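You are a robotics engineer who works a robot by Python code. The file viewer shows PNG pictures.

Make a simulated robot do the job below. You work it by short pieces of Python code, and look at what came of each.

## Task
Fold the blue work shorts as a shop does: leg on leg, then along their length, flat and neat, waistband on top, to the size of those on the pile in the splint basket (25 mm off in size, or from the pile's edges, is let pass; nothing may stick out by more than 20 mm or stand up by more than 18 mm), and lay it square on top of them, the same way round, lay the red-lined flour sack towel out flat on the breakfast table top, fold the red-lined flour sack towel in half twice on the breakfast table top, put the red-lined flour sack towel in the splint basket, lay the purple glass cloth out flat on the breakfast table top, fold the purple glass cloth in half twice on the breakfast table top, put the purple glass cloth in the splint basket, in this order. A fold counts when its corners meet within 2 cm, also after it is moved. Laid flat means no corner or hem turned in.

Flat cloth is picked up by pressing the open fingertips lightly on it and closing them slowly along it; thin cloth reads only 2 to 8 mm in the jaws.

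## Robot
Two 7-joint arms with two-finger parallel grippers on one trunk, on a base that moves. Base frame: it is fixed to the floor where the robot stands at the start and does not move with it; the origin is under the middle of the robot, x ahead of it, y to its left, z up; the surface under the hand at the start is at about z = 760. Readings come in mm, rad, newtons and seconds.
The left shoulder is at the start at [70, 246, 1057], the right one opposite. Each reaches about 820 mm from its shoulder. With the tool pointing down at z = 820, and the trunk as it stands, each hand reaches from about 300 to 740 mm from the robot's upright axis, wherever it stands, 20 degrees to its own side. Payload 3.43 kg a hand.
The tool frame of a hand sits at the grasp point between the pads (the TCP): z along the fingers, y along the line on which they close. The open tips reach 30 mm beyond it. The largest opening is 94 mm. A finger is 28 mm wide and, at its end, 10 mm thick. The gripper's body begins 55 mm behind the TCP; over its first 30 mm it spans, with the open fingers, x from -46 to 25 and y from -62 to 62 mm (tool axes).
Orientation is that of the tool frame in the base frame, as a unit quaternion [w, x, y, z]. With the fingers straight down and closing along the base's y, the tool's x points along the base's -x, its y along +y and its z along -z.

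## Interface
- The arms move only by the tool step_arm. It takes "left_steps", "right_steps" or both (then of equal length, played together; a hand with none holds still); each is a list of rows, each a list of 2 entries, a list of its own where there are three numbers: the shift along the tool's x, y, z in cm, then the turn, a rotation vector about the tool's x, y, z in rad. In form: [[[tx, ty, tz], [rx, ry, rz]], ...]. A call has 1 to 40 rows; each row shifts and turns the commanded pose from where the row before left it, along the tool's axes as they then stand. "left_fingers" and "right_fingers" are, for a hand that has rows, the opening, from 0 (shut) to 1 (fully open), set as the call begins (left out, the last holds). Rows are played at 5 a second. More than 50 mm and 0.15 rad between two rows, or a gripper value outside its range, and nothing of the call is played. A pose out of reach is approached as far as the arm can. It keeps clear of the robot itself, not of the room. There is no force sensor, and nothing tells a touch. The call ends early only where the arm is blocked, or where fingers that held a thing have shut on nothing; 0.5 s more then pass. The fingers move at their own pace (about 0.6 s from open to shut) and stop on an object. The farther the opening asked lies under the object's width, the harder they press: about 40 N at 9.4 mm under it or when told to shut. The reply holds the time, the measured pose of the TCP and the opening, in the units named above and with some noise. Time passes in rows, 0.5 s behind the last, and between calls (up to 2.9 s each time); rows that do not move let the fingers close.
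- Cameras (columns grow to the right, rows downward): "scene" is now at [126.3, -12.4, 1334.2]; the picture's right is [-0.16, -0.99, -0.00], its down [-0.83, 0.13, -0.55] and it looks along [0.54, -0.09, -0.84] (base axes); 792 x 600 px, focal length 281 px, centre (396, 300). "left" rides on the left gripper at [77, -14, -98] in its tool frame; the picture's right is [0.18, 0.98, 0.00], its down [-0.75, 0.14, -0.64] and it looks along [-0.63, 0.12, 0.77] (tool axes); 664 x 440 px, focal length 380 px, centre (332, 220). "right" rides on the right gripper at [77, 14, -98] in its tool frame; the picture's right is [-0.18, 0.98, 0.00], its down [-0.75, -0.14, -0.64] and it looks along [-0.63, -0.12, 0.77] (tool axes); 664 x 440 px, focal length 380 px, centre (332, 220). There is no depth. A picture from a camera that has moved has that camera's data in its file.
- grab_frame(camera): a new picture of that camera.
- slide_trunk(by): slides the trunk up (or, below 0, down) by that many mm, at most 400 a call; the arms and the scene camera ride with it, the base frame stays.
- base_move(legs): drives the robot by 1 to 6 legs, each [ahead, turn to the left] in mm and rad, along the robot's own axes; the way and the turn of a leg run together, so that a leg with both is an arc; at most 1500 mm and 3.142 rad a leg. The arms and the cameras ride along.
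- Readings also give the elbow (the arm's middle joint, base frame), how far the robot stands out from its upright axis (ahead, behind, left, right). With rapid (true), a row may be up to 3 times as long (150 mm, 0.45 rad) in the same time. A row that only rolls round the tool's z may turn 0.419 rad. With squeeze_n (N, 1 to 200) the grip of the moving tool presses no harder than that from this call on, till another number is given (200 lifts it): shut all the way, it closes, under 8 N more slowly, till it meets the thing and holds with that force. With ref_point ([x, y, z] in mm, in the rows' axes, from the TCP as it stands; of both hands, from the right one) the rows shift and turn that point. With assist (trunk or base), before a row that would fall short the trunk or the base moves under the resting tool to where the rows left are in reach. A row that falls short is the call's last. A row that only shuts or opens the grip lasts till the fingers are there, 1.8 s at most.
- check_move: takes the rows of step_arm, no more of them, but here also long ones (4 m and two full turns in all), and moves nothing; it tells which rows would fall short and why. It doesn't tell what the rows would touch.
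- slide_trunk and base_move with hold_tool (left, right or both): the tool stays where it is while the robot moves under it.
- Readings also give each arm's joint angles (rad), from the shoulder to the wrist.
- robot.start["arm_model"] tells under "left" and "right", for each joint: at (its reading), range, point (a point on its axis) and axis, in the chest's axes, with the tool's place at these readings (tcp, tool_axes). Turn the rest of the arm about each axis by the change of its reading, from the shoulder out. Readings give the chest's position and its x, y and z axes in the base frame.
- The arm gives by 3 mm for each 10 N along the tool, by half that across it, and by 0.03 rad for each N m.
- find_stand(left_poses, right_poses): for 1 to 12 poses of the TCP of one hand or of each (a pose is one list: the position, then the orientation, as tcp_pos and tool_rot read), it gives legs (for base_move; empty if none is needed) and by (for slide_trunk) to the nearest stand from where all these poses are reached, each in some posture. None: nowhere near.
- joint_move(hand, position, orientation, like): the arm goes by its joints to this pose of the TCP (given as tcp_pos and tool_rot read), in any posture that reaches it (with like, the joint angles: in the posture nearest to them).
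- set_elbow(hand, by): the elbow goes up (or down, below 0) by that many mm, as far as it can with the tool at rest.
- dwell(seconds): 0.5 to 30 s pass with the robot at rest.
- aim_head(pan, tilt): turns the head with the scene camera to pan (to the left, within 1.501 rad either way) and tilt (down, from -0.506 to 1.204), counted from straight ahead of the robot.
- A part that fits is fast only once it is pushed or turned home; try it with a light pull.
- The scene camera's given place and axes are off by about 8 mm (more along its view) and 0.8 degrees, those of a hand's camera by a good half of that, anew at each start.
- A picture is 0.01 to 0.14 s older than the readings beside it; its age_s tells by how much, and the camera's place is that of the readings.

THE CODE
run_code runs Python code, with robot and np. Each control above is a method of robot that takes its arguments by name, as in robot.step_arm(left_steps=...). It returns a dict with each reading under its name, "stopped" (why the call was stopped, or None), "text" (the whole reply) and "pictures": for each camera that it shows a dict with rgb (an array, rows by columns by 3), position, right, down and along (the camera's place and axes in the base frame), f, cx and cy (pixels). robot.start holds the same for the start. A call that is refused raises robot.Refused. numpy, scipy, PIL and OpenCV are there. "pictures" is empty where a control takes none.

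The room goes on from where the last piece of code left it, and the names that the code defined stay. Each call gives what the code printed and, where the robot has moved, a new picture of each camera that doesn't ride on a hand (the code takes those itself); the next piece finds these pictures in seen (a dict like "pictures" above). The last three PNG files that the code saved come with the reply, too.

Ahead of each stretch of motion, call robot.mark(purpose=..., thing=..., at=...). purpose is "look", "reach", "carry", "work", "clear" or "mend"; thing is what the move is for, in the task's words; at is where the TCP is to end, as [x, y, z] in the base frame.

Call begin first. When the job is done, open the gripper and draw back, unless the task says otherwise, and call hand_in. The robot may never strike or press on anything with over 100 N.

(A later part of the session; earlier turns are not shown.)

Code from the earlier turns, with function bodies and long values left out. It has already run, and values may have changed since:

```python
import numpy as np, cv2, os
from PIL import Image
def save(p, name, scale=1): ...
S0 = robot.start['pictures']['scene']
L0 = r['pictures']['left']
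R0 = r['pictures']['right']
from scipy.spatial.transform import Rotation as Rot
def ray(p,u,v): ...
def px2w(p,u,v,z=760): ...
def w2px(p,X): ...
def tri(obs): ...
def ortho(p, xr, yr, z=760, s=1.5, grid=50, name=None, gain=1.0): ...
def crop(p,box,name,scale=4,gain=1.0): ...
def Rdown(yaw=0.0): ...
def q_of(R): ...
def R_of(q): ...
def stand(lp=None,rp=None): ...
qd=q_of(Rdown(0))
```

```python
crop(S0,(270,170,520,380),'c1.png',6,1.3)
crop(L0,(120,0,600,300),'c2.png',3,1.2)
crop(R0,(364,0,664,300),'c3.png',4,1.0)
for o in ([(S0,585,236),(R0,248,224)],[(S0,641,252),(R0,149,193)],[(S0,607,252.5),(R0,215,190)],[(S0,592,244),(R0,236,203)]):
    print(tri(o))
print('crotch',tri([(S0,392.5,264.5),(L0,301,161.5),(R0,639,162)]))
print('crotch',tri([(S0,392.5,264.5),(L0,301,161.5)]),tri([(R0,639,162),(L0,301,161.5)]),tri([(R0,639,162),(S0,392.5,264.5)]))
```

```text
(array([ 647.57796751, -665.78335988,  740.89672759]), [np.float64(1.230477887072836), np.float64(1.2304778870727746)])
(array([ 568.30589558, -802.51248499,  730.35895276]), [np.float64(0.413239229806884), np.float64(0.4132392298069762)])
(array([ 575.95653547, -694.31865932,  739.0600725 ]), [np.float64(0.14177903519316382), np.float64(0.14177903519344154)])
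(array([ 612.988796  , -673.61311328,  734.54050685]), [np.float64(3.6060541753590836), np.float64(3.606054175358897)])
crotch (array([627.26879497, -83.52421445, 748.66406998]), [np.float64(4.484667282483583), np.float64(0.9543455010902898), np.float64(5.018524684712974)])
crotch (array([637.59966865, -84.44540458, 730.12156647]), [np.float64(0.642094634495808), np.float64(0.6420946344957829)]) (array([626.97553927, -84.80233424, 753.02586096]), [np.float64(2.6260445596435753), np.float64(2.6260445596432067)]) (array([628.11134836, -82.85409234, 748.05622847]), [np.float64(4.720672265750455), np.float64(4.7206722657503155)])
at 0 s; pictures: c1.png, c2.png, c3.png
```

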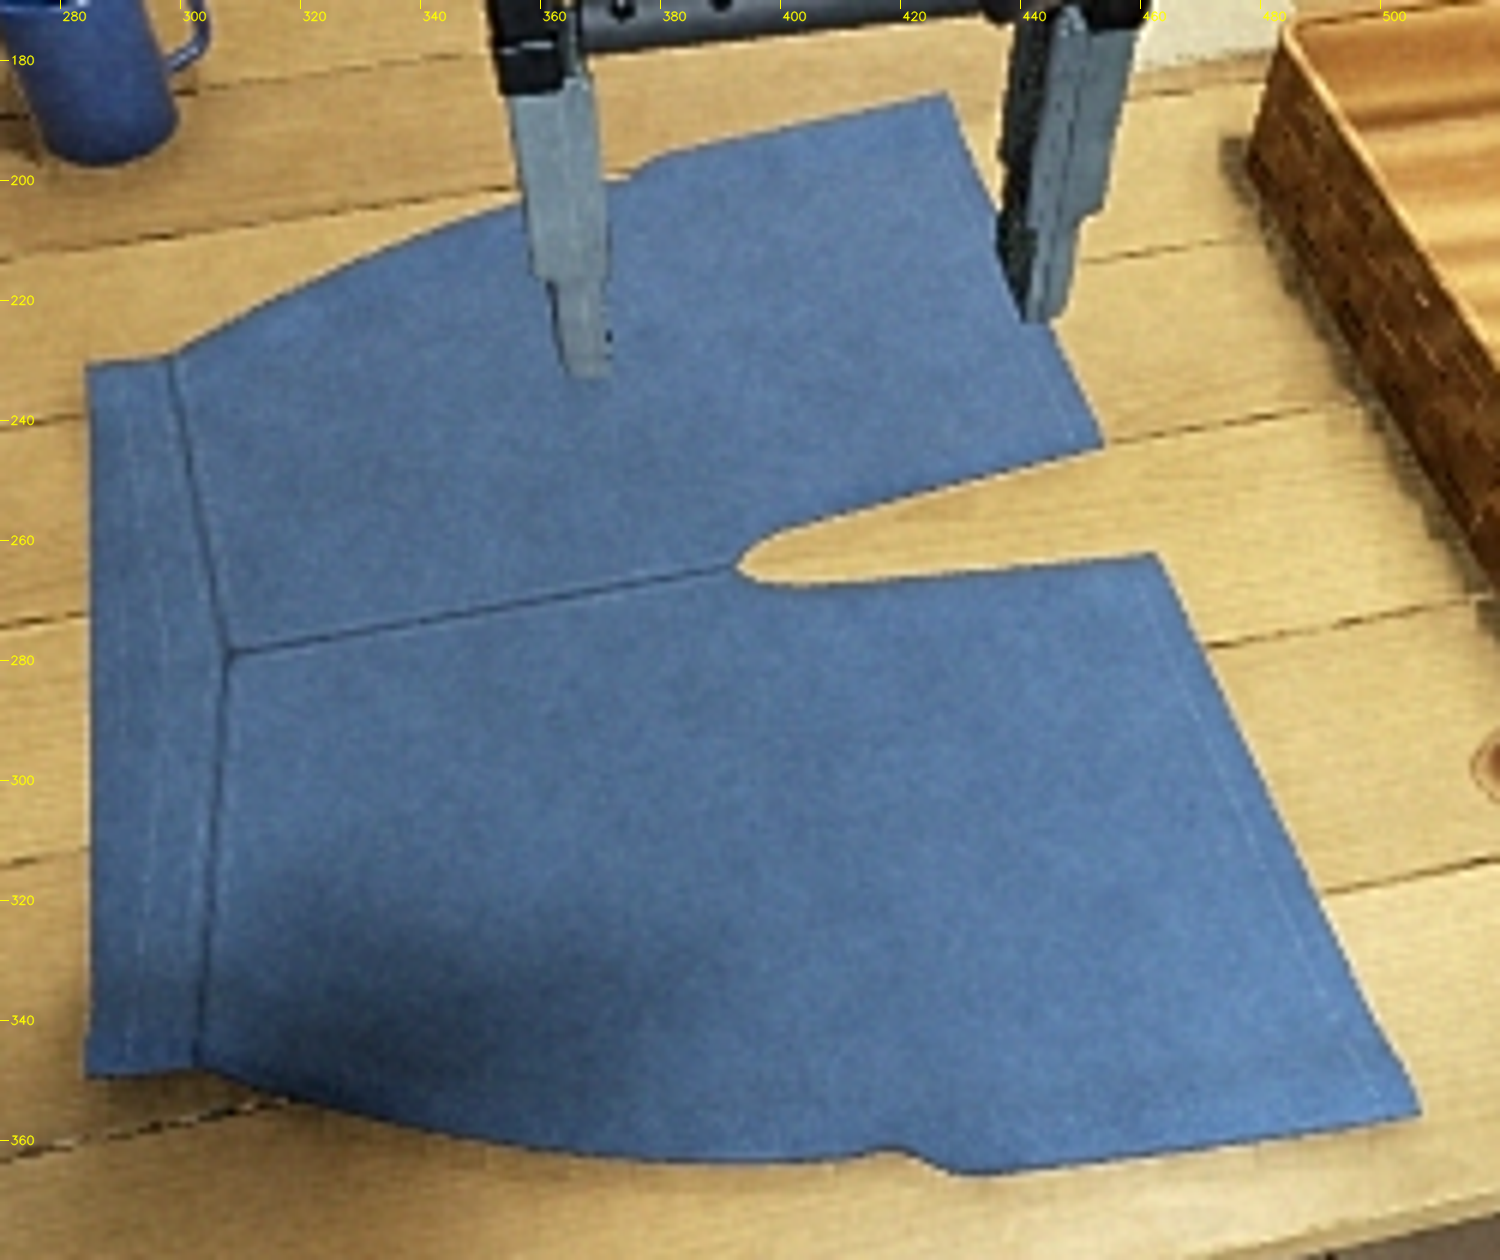

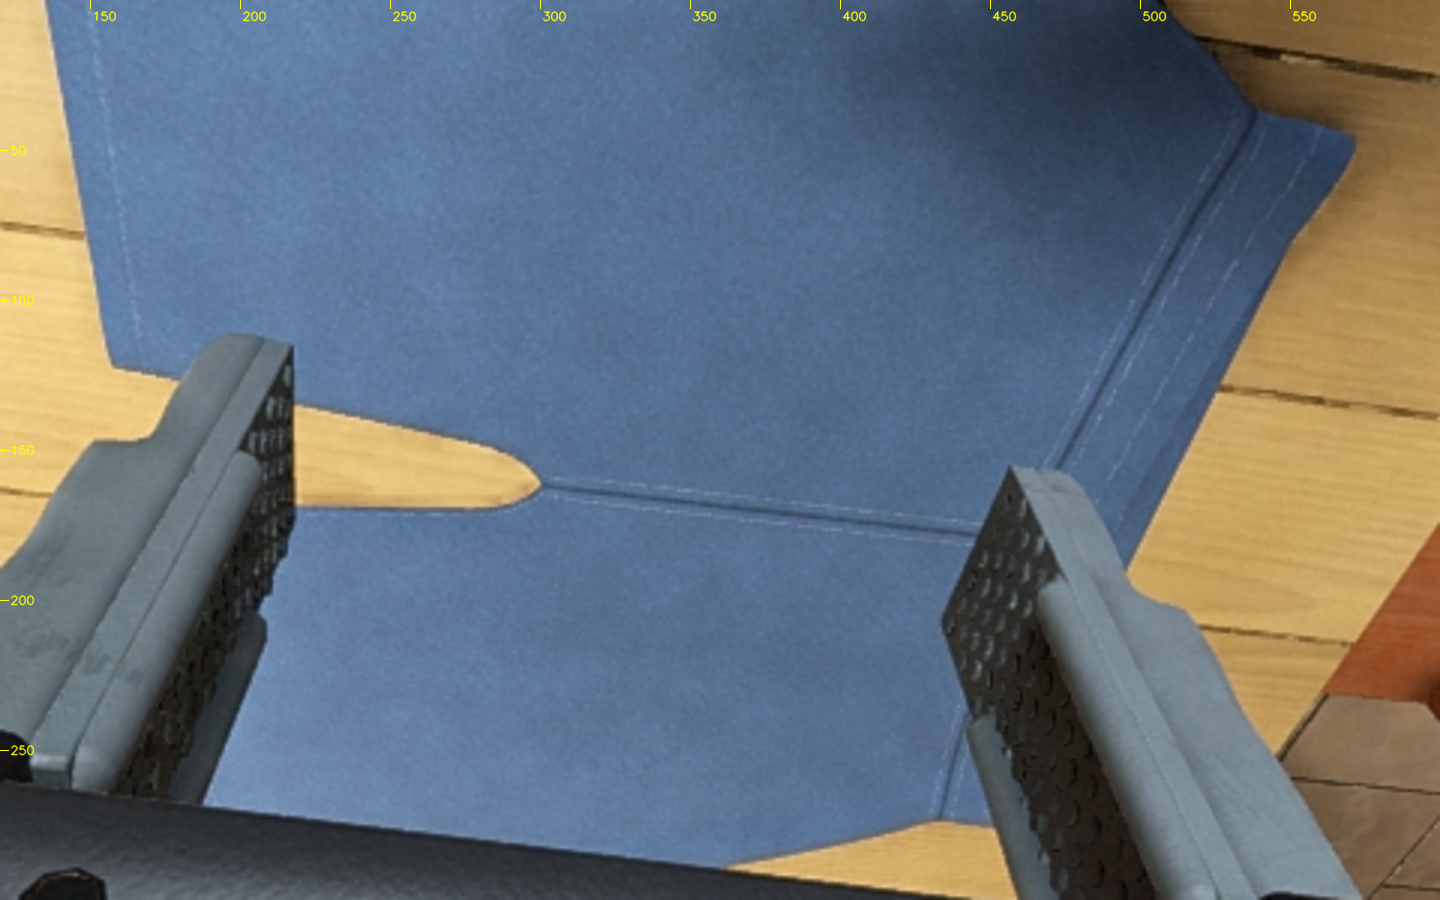

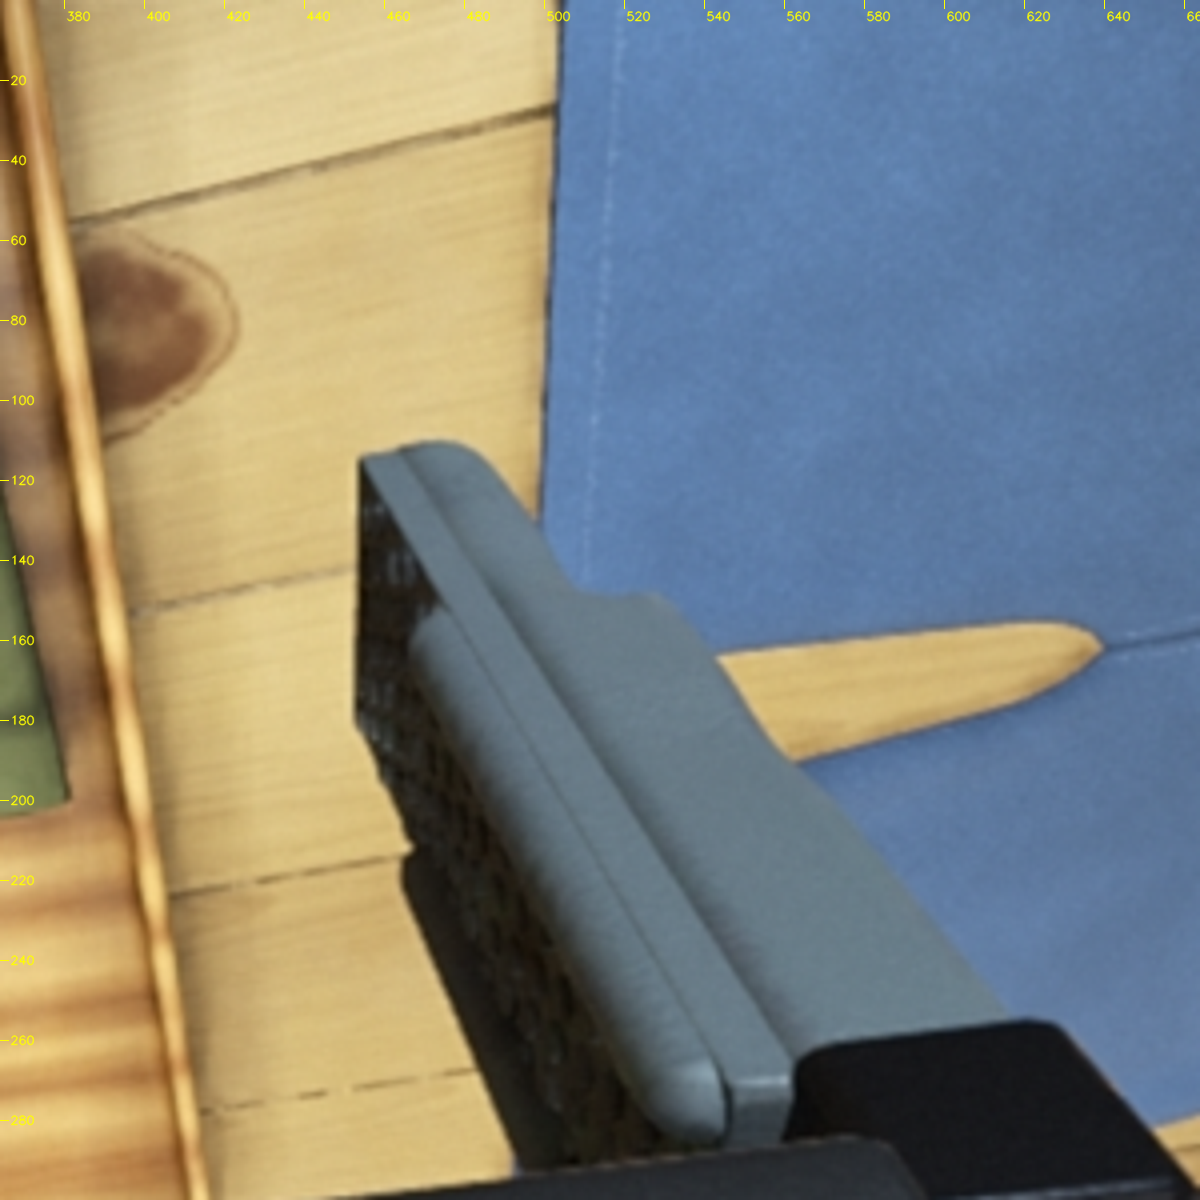

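```python
print('leg',px2w(S0,325,441,0),px2w(S0,343,437,0))
print('base front z=100',px2w(S0,361,448.5,100),px2w(S0,415,439,100))
for zz in (1000,900,790,700,600,500,400,300):
    print(zz, stand([[880,100,zz]+qd],[[880,-392,zz]+qd]), stand([[700,100,zz]+qd],[[700,-392,zz]+qd]))
```

```text
leg [327.94754555 262.42885474   0.        ] [331.23212831 185.6004481    0.        ]
base front z=100 [263.86519311 103.75108637 100.        ] [ 263.12102001 -110.81301357  100.        ]
1000 (300, -146, -0.0, 100.0) (150, -71, -0.0, 0.0)
900 (300, -146, -0.0, 0.0) (150, -71, -0.0, 0.0)
790 (300, -146, -0.0, -100.0) (150, -71, -0.0, 0.0)
700 (300, -146, -0.0, -100.0) (150, -71, -0.0, -100.0)
600 (300, -146, -0.0, -100.0) (225, -146, -0.0, 0.0)
500 (300, -146, -0.0, -100.0) (225, -146, -0.0, -100.0)
400 None (300, -146, -0.0, -100.0)
300 None (150, -71, -0.0, -500.0)
at 0 s; pictures: scene
```

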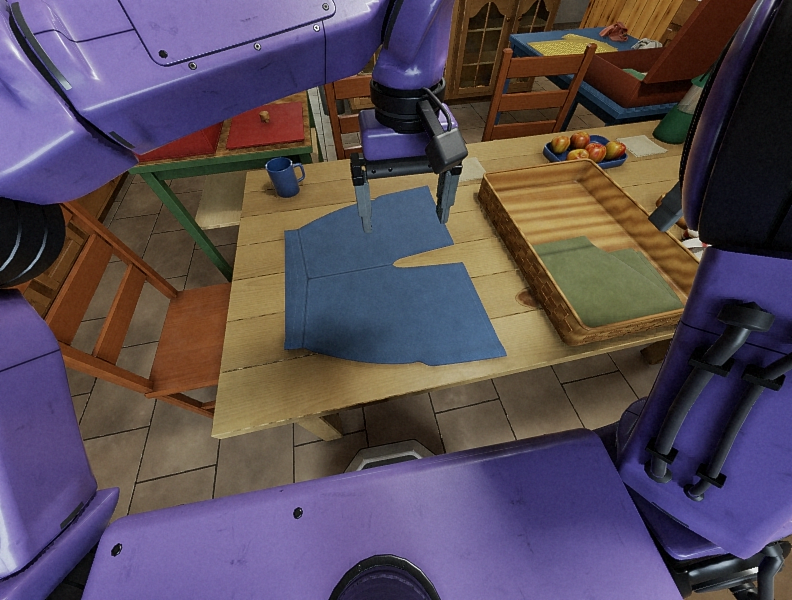

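```python
from scipy.spatial.transform import Slerp
CMD={'left':(np.array([416.7,-80.0,1116.3]),R_of(robot.start['left_tool_rot'])),
     'right':(np.array([351.6,-470.3,1115.1]),R_of(robot.start['right_tool_rot']))}
LAST=dict(robot.start)
PICS=[]   # (camera, picture, readings)
PICS+= [('scene',S0,dict(LAST)),('left',L0,dict(LAST)),('right',R0,dict(LAST))]
def rows_from(start,poses):
    p0,Rr=start; rows=[]
    for p,R in poses:
        t=Rr.inv().apply(np.asarray(p,float)-p0)/10; r=(Rr.inv()*R).as_rotvec()
        rows.append([[float(a) for a in t],[float(a) for a in r]]); p0,Rr=np.asarray(p,float),R
    return rows
def interp(a,b,n,ease=False):
    sl=Slerp([0,1],Rot.concatenate([a[1],b[1]]))
    out=[]
    for i in range(1,n+1):
        s=i/n
        if ease: s=0.5*s+0.5*(0.5-0.5*np.cos(np.pi*s))
        out.append((np.asarray(a[0],float)*(1-s)+np.asarray(b[0],float)*s, sl(s)))
    return out
def nsteps(a,b,v=40,w=0.12):
    return max(1,int(np.ceil(max(np.linalg.norm(np.asarray(b[0],float)-a[0])/v,(a[1].inv()*b[1]).magnitude()/w)-1e-6)))
def plan(L=None,R=None,v=40,w=0.12,start=None):
    # lists of waypoints (p,R), same length for both hands; straight pieces played together
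    st=dict(start or CMD); out={}
    wp={h:x for h,x in (('left',L),('right',R)) if x}
    for h in wp: out[h]=[]
    for i in range(len(next(iter(wp.values())))):
        vi=v[i] if isinstance(v,(list,tuple)) else v
        n=max(nsteps(st[h],wp[h][i],vi,w) for h in wp)
        for h in wp:
            out[h]+=interp(st[h],wp[h][i],n); st[h]=(np.asarray(wp[h][i][0],float),wp[h][i][1])
    return out
def chk(pl,start=None):
    st=start or CMD
    r=robot.check_move(**{h+'_steps':rows_from(st[h],pl[h]) for h in pl}); print(r['text']); return r
def show(r):
    s='t %.1f stopped %s base %s chest z %.0f'%(r['time'],r['stopped'],r['robot x, y, heading'],r['chest position'][2])
    for h in ('left','right'):
        p=np.array(r[h+'_tcp_pos']); e=p-CMD[h][0]
        s+='\n %s %s err %s rot err %.3f w %.1f j %s elbow %s'%(h,p,np.round(e,1),(CMD[h][1].inv()*R_of(r[h+'_tool_rot'])).magnitude(),r[h+'_gripper_width'],np.round(r[h+'_joint angles'],2),r[h+'_elbow'])
    print(s)
def go(pl,lf=None,rf=None,quiet=False,**kw):
    global LAST
    a={h+'_steps':rows_from(CMD[h],pl[h]) for h in pl}
    if lf is not None: a['left_fingers']=float(lf)
    if rf is not None: a['right_fingers']=float(rf)
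    r=robot.step_arm(**a,**kw); LAST=r
    for h in pl: CMD[h]=(np.asarray(pl[h][-1][0],float),pl[h][-1][1])
    if r['stopped']: print('!!',r['text'])
    if not quiet: show(r)
    return r
def resync(r,hands=('left','right')):
    for h in hands: CMD[h]=(np.array(r[h+'_tcp_pos'],float),R_of(r[h+'_tool_rot']))
def snap(cam):
    p=robot.grab_frame(camera=cam)['pictures'][cam]; PICS.append((cam,p,{k:v for k,v in LAST.items() if k!='pictures'})); return p
def to_robot(pose,base):
    Rb=Rot.from_euler('z',base[2]); return (Rb.inv().apply(np.asarray(pose[0],float)-[base[0],base[1],0]),Rb.inv()*pose[1])
B=(262,-146,0.15)
gl=lambda z:(np.array([795,188,z]),Rdown(-np.pi/2+0.05)); gr=lambda z:(np.array([935,-222,z]),Rdown(np.pi/2+0.15))
pl=plan([to_robot(gl(900),B),to_robot(gl(790),B)],[to_robot(gr(900),B),to_robot(gr(790),B)])
print(len(pl['left'])); r=chk(pl); print(r.keys())
```

```text
17
left hand would fall short: row 4, 5, 6, 7, 8, 9, 10, 11, 12, 13, 14 (row 4: joint 7 at its end (1 is at the shoulder); short by 18.0 mm and 0.087 rad; another posture of the arm reaches the last pose; with assist the robot looks for a place from which the rows are in reach)
dict_keys(['stopped', 'text', 'left hand would fall short', 'pictures'])
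at 0 s; pictures: scene
```

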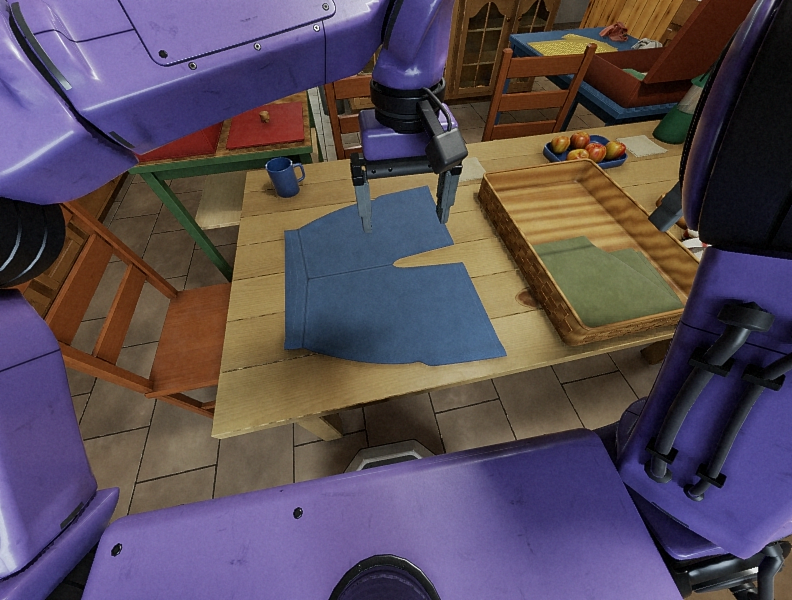

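```python
AM=robot.start['arm_model']
def fk(h,q,full=False):
    m=AM[h]; R=np.eye(3); t=np.zeros(3); pts=[];axs=[]
    for i in range(7):
        a=R@np.array(m['axis'][i]); p=R@np.array(m['point'][i])+t
        pts.append(p);axs.append(a)
        Ri=Rot.from_rotvec(a/np.linalg.norm(a)*(q[i]-m['at'][i])).as_matrix()
        R=Ri@R; t=Ri@(t-p)+p
    P=R@np.array(m['tcp'])+t; Rt=R@np.array(m['tool_axes']).T
    return (P,Rt,np.array(pts),np.array(axs)) if full else (P,Rt)
def ik(h,q,P,Rt,it=60):
    q=np.array(q,float); rg=np.array(AM[h]['range'])
    for k in range(it):
        p,R,pts,axs=fk(h,q,True)
        e=np.r_[(P-p)/300,Rot.from_matrix(Rt@R.T).as_rotvec()]
        if np.linalg.norm(e)<1e-4: break
        J=np.vstack([np.cross(axs,p-pts).T/300,axs.T])
        dq=J.T@np.linalg.solve(J@J.T+1e-3*np.eye(6),e)
        q=np.clip(q+dq*min(1,0.3/np.abs(dq).max()),rg[:,0]+0.02,rg[:,1]-0.02)
    return q,np.linalg.norm(e[:3])*300,np.linalg.norm(e[3:])
def simpath(h,q,poses,base,cz=1056.4,every=3):
    for i,ps in enumerate(poses):
        p,R=to_robot(ps,base); q,ep,er=ik(h,q,p-[0,0,cz],R.as_matrix())
        if (every and i%every==0) or i==len(poses)-1 or ep>2:
            print(h,i,np.round(ps[0]),np.round(q,2),'err %.1f %.2f'%(ep,er),'elbow',np.round(fk(h,q,True)[2][3]+[0,0,cz]))
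    return q
gl=lambda z:(np.array([795,188,z]),Rdown(np.pi/2+0.05))
pl=plan([to_robot(gl(900),B),to_robot(gl(790),B)],[to_robot(gr(900),B),to_robot(gr(790),B)])
r=chk(pl)
ql=simpath('left',LAST['left_joint angles'],pl['left'],(0,0,0),every=5)
qr=simpath('right',LAST['right_joint angles'],pl['right'],(0,0,0),every=5)
```

```text
every row is in reach
left 0 [ 428.  -56. 1101.] [ 2.32  0.1   1.37  1.35  1.65  2.   -2.5 ] err 0.0 0.00 elbow [ 287.  246. 1250.]
left 5 [ 485.   62. 1024.] [ 2.22  0.42  1.22  1.59  1.57  1.84 -2.04] err 0.0 0.00 elbow [ 296.  339. 1215.]
left 10 [543. 180. 946.] [ 2.11  0.64  1.07  1.57  1.48  1.72 -1.72] err 0.0 0.00 elbow [ 290.  398. 1172.]
left 15 [577. 251. 827.] [ 1.88  0.71  1.01  1.44  1.43  1.49 -1.48] err 0.0 0.00 elbow [ 300.  415. 1113.]
left 16 [577. 251. 790.] [ 1.8   0.69  1.01  1.42  1.42  1.42 -1.45] err 0.0 0.00 elbow [ 306.  412. 1096.]
right 0 [ 373. -449. 1100.] [ 2.79 -0.34 -0.98  1.81  1.01 -1.7  -0.61] err 0.0 0.00 elbow [ 183. -173. 1314.]
right 5 [ 481. -344. 1023.] [ 2.67 -0.38 -0.62  1.73  1.03 -1.5  -0.91] err 0.0 0.00 elbow [ 215. -154. 1291.]
right 10 [ 589. -239.  946.] [ 2.37 -0.37 -0.43  1.35  1.   -1.42 -1.15] err 0.0 0.00 elbow [ 280. -153. 1235.]
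right 15 [ 654. -176.  827.] [ 1.94 -0.33 -0.4   0.88  0.93 -1.35 -1.28] err 0.0 0.00 elbow [ 339. -163. 1131.]
right 16 [ 654. -176.  790.] [ 1.86 -0.32 -0.41  0.85  0.91 -1.3  -1.29] err 0.0 0.00 elbow [ 344. -165. 1109.]
at 0 s; pictures: scene
```

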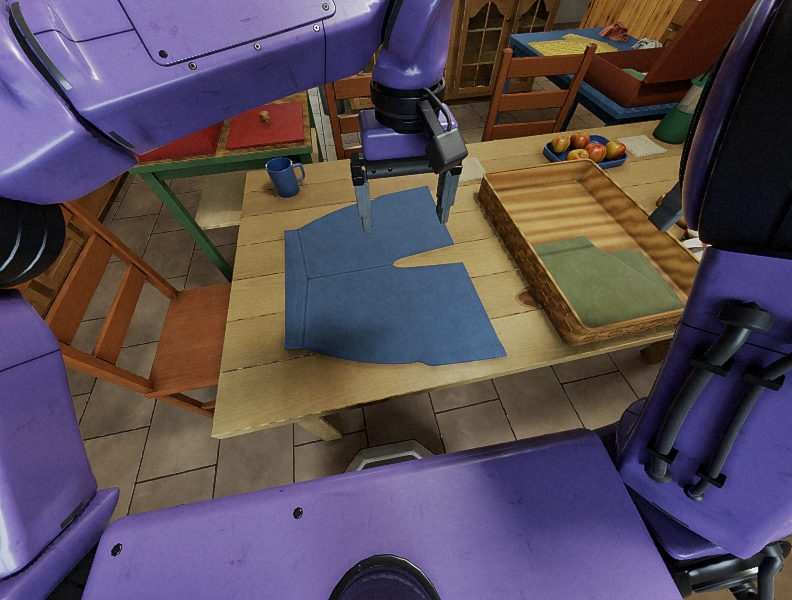

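```python
robot.mark(purpose='look',thing='red-lined flour sack towel and purple glass cloth',at=[351.6,-470.3,1115.1])
r=robot.aim_head(pan=-0.85,tilt=0.8); LAST=r; show(r)
S1=snap('scene'); save(S1,'S1.png',2)
```

```text
t 1.5 stopped None base [0.3, 4.3, -0.002] chest z 1056
 left [ 416.7  -80.  1116.4] err [0.  0.  0.1] rot err 0.000 w 93.8 j [ 2.34  0.02  1.39  1.28  1.66  2.04 -2.61] elbow [282.0, 224.0, 1255.0]
 right [ 351.6 -470.4 1115.1] err [ 0.  -0.1  0. ] rot err 0.000 w 93.8 j [ 2.8  -0.31 -1.04  1.79  0.99 -1.74 -0.53] elbow [179.0, -182.0, 1319.0]
at 1 s; pictures: scene, S1.png
```

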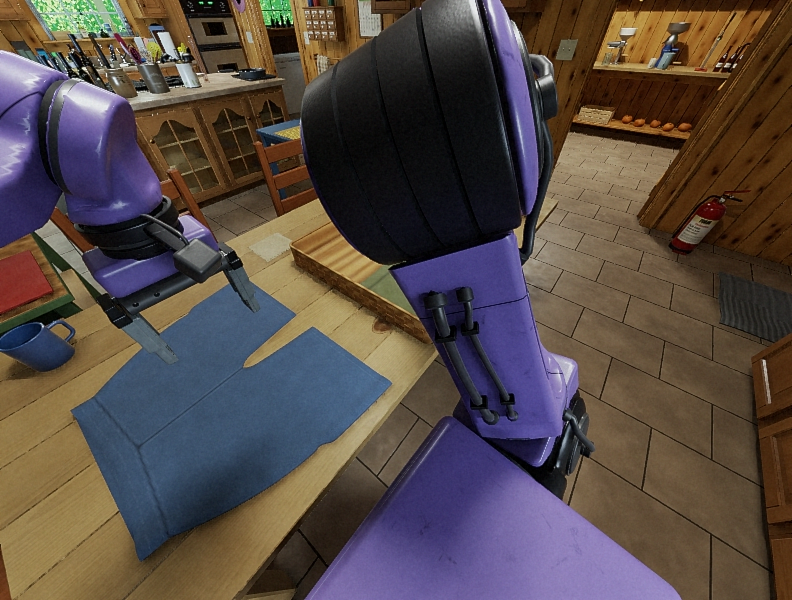

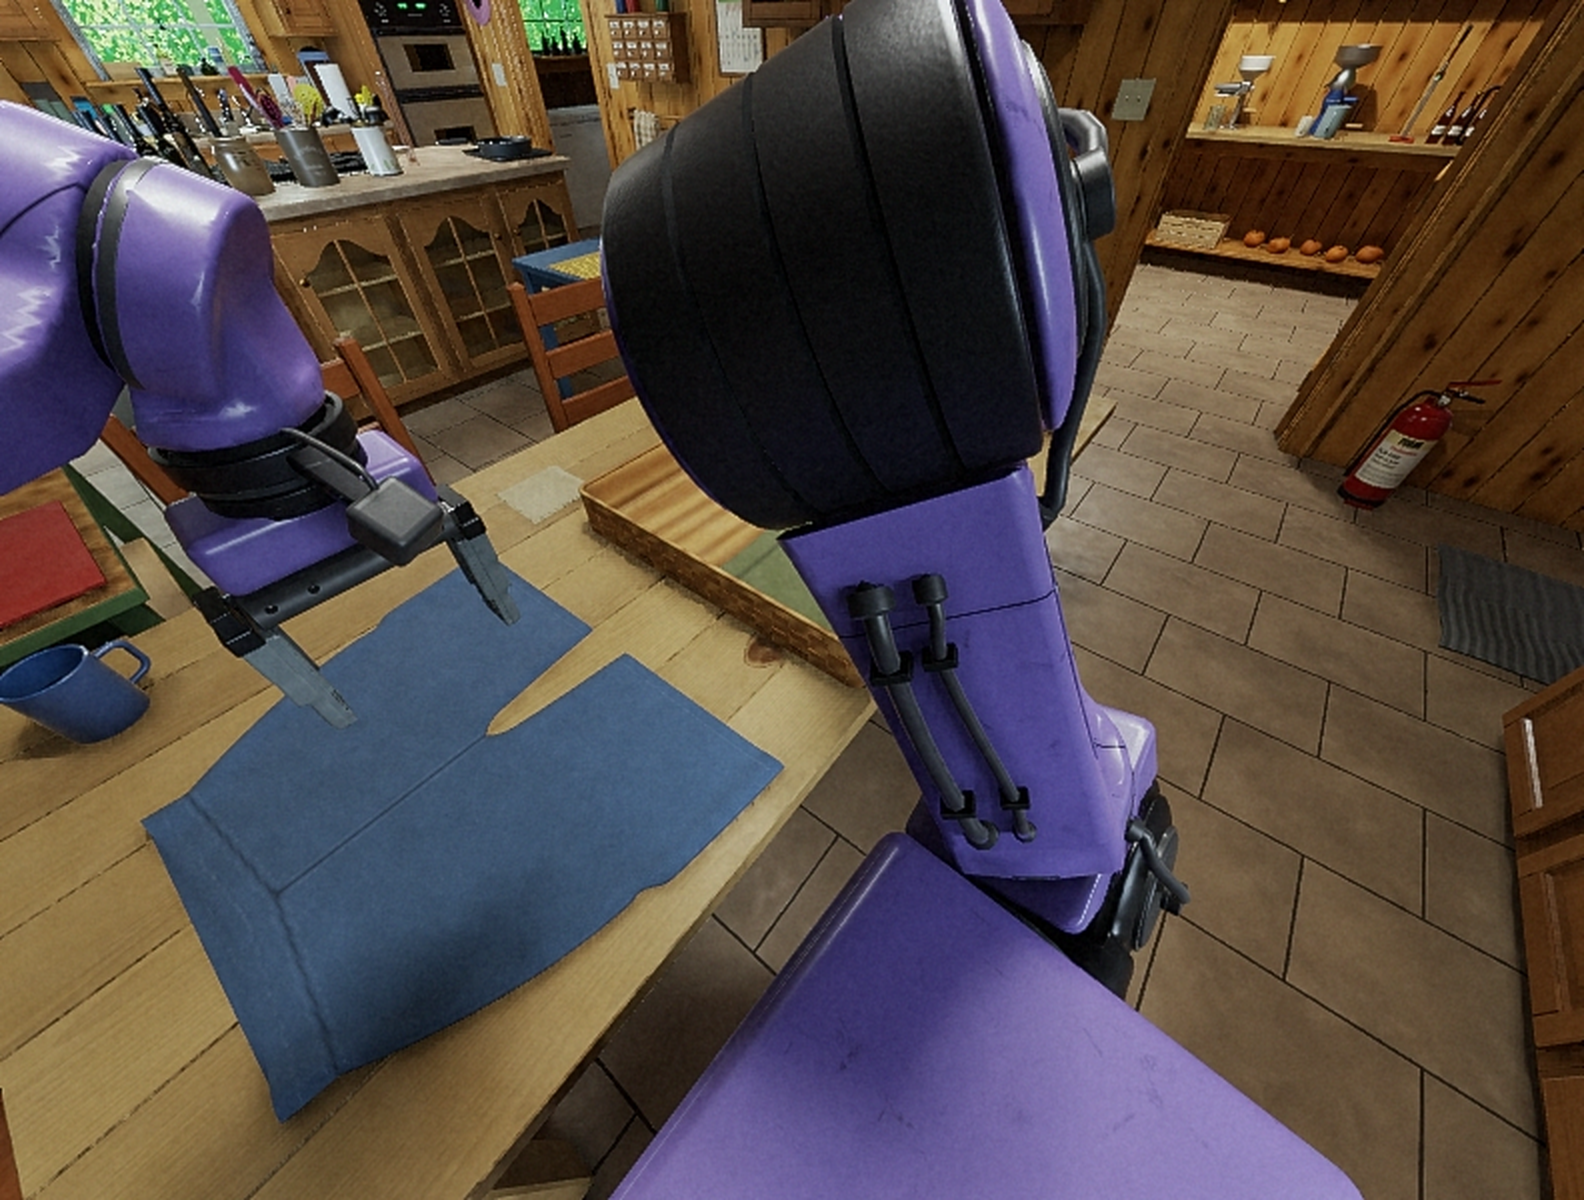

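```python
print('cabinet behind',px2w(S1,753,360,800),px2w(S1,770,560,0),px2w(S1,760,400,0))
def legs_end(legs,b):
    x,y,h=b
    for a,t in legs:
        c=a if abs(t)<1e-6 else 2*a/t*np.sin(t/2)
        x+=c*np.cos(h+t/2);y+=c*np.sin(h+t/2);h+=t
    return np.round([x,y,h],3)
legs=[[0,-0.62],[215,0],[90,0.77]]
print(legs_end(legs,LAST['robot x, y, heading']))
robot.mark(purpose='reach',thing='blue work shorts',at=[935,-222,880])
r=robot.base_move(legs=legs); LAST=r; resync(r); show(r); print(r['text'])
```

```text
cabinet behind [-270.67603216 -858.543266    800.        ] [-862.27836323 -960.98136091    0.        ] [ -847.51645862 -1725.37397261     0.        ]
[ 2.60373e+02 -1.41585e+02  1.48000e-01]
t 7.8 stopped None base [264.8, -150.6, 0.154] chest z 1057
 left [ 688.2 -162.8 1116.5] err [0. 0. 0.] rot err 0.000 w 93.8 j [ 2.34  0.02  1.39  1.28  1.66  2.04 -2.61] elbow [509.0, 117.0, 1255.0]
 right [ 683.5 -558.2 1115.4] err [0. 0. 0.] rot err 0.000 w 93.8 j [ 2.88 -0.26 -0.96  1.8   0.89 -1.7  -0.48] elbow [453.0, -315.0, 1329.0]
time: 7.8
left_tcp_pos: [688.2, -162.8, 1116.5]
left_tool_rot: [0.001, -0.078, 0.997, 0.0]
left_gripper_width: 93.8
left_joint angles: [2.34, 0.021, 1.389, 1.278, 1.663, 2.042, -2.606]
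left_elbow: [509.0, 117.0, 1255.0]
right_tcp_pos: [683.5, -558.2, 1115.4]
right_tool_rot: [0.001, -0.078, 0.997, 0.0]
right_gripper_width: 93.8
right_joint angles: [2.88, -0.264, -0.962, 1.796, 0.887, -1.702, -0.48]
right_elbow: [453.0, -315.0, 1329.0]
trunk travel left (down, up): [-637.0, 203.0]
robot x, y, heading: [264.8, -150.6, 0.154]
stands out: [470.0, 270.0, 310.0, 530.0]
chest position: [264.5, -147.3, 1056.9]
chest axes: [[0.9882, 0.1533, 0.0003], [-0.1533, 0.9882, 0.0004], [-0.0003, -0.0005, 1.0]]
head pan, tilt: [-0.852, 0.799]
at 8 s; pictures: scene
```

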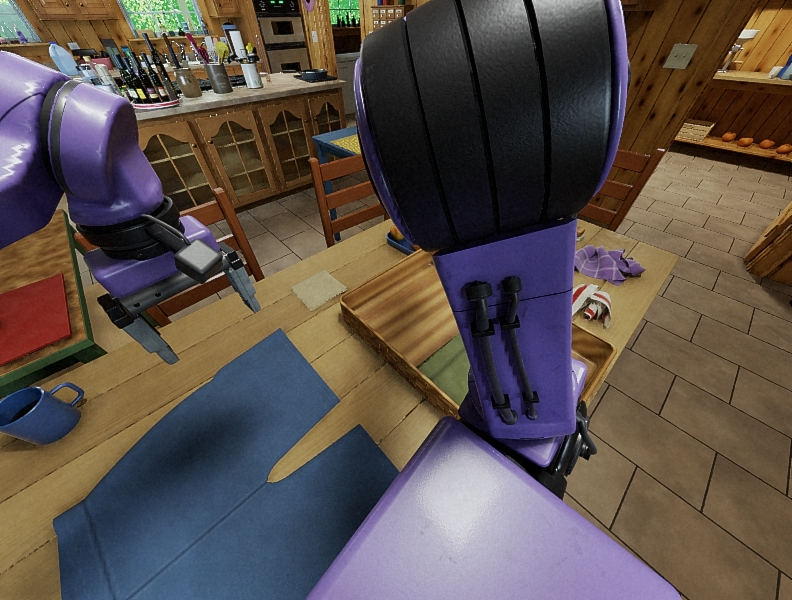

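```python
S2=snap('scene'); L1=snap('left'); R1=snap('right')
print('purple',px2w(S2,605,265,775),'towel',px2w(S2,595,303,775))
pl=plan([(np.array([795,185,880.]),Rdown(np.pi/2+0.05))],[(np.array([930,-222,880.]),Rdown(np.pi/2+0.15))])
r=chk(pl)
if 'every row' in r['text']:
    go(pl,lf=0.55,rf=0.55)
    r=robot.aim_head(pan=-0.15,tilt=1.0); LAST=r
    S3=snap('scene'); L2=snap('left'); R2=snap('right')
    save(L2,'L.png',1.5); save(R2,'R.png',1.5); save(R1,'R1.png',1.5)
```

```text
purple [  496.03498097 -1177.60582378   775.        ] towel [ 440.41281179 -979.04706143  775.        ]
every row is in reach
t 11.1 stopped None base [264.8, -150.6, 0.154] chest z 1057
 left [794.7 185.7 879.7] err [-0.3  0.7 -0.3] rot err 0.002 w 51.7 j [ 1.98  0.71  1.02  1.46  1.44  1.6  -1.53] elbow [490.0, 309.0, 1136.0]
 right [ 929.6 -221.8  879.7] err [-0.4  0.2 -0.3] rot err 0.005 w 51.3 j [ 2.11 -0.2  -0.11  0.96  0.61 -1.37 -1.15] elbow [619.0, -286.0, 1178.0]
at 13 s; pictures: scene, L.png, R.png, R1.png
```

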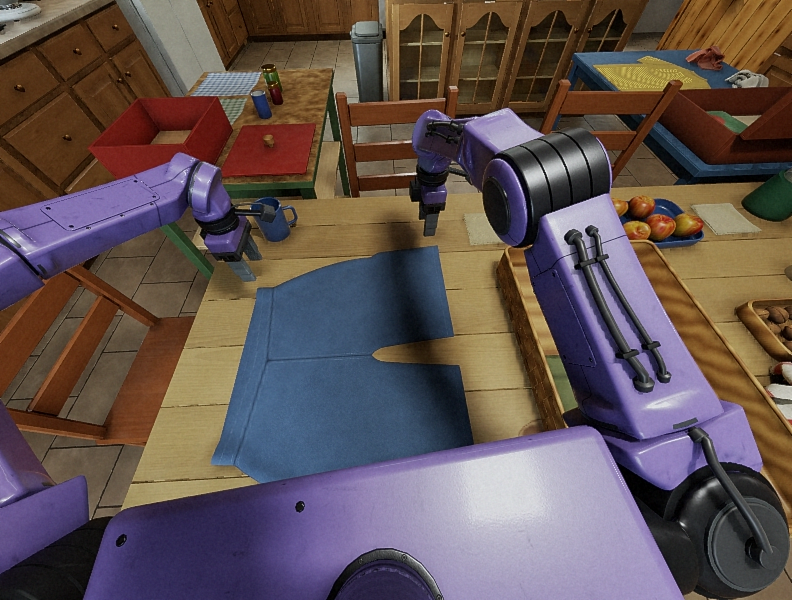

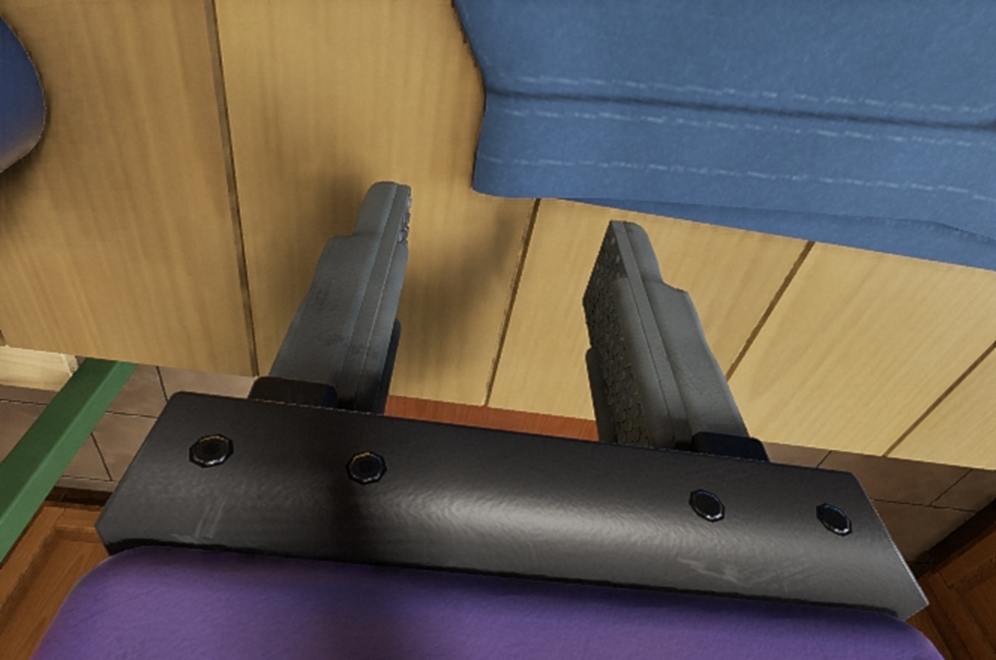

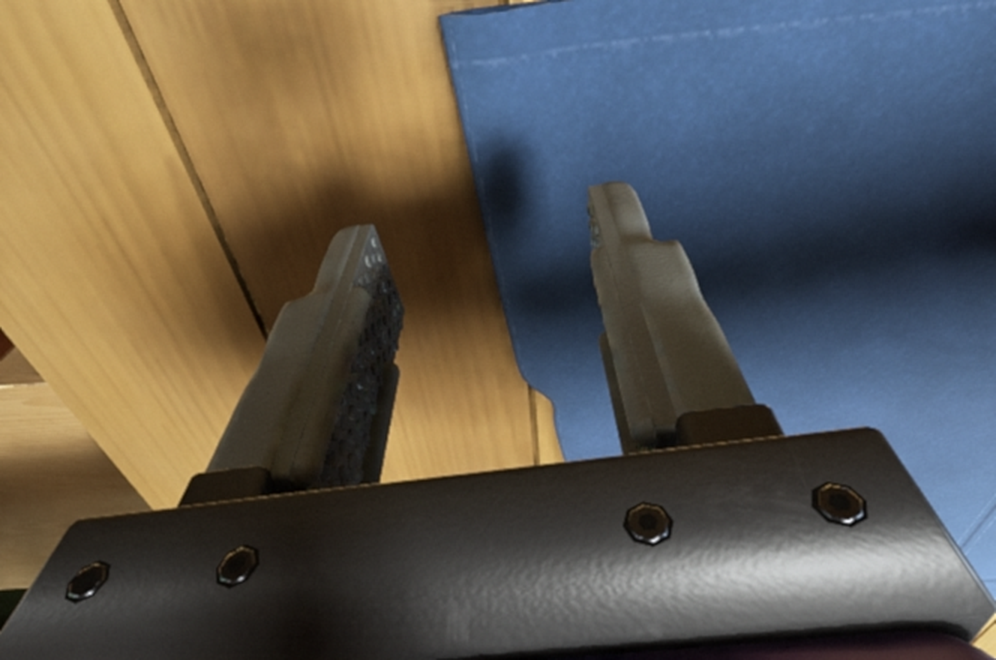

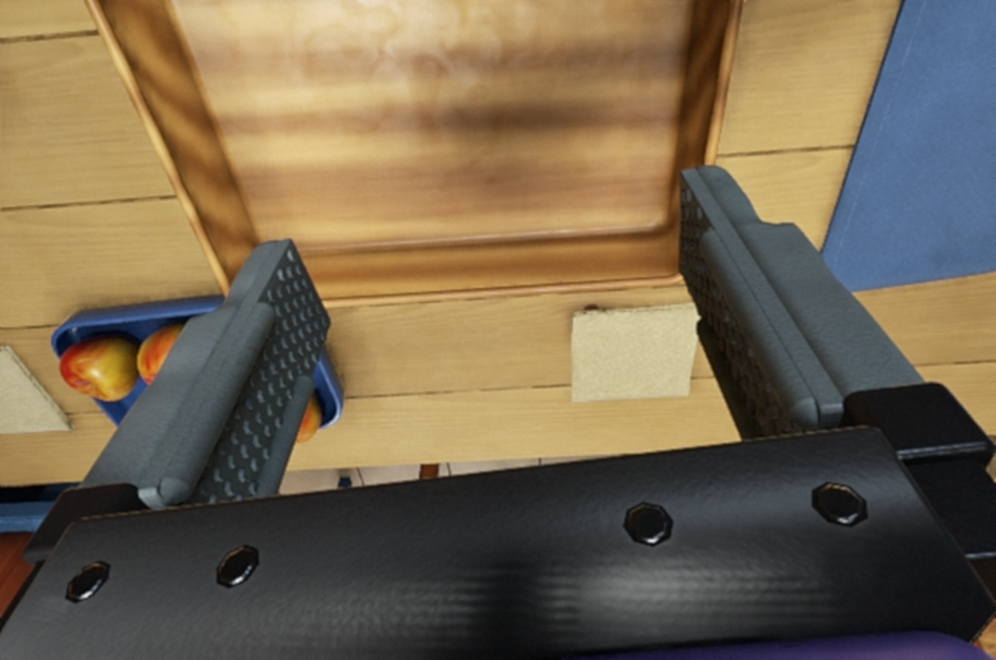

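```python
from scipy.optimize import least_squares
def patch(p,X,half,s):
    a=ortho(p,(X[0]-half,X[0]+half),(X[1]-half,X[1]+half),z=X[2],s=s,grid=0).astype(np.float32)+8
    return a
def chroma(a):
    return cv2.GaussianBlur(np.log(a[...,0])-np.log(a[...,2]),(0,0),1.5)
def match(pref,p,X,half=22,srch=24,s=2,f=chroma):
    T=f(patch(pref,X,half,s)); I=f(patch(p,X,half+srch,s))
    c=cv2.matchTemplate(I,T,cv2.TM_CCOEFF_NORMED); _,mx,_,loc=cv2.minMaxLoc(c)
    dx=-(loc[1]/s-srch); dy=-(loc[0]/s-srch)
    return np.array([X[0]+dx,X[1]+dy,X[2]]),mx
pics={'S0':S0,'S1':S1,'S2':S2,'S3':S3,'L0':L0,'R0':R0,'L1':L1,'R1':R1,'L2':L2,'R2':R2}
camof=lambda n:{'S':'scene','L':'left','R':'right'}[n[0]]
ortho(S3,(300,1150),(-600,400),name='o1.png',s=1.3,gain=1.3)
ortho(L2,(600,1050),(50,400),name='o2.png',s=2.5)
ortho(R2,(700,1150),(-320,50),name='o3.png',s=2.5)
```

```text
at 13 s; pictures: o1.png, o2.png, o3.png
```

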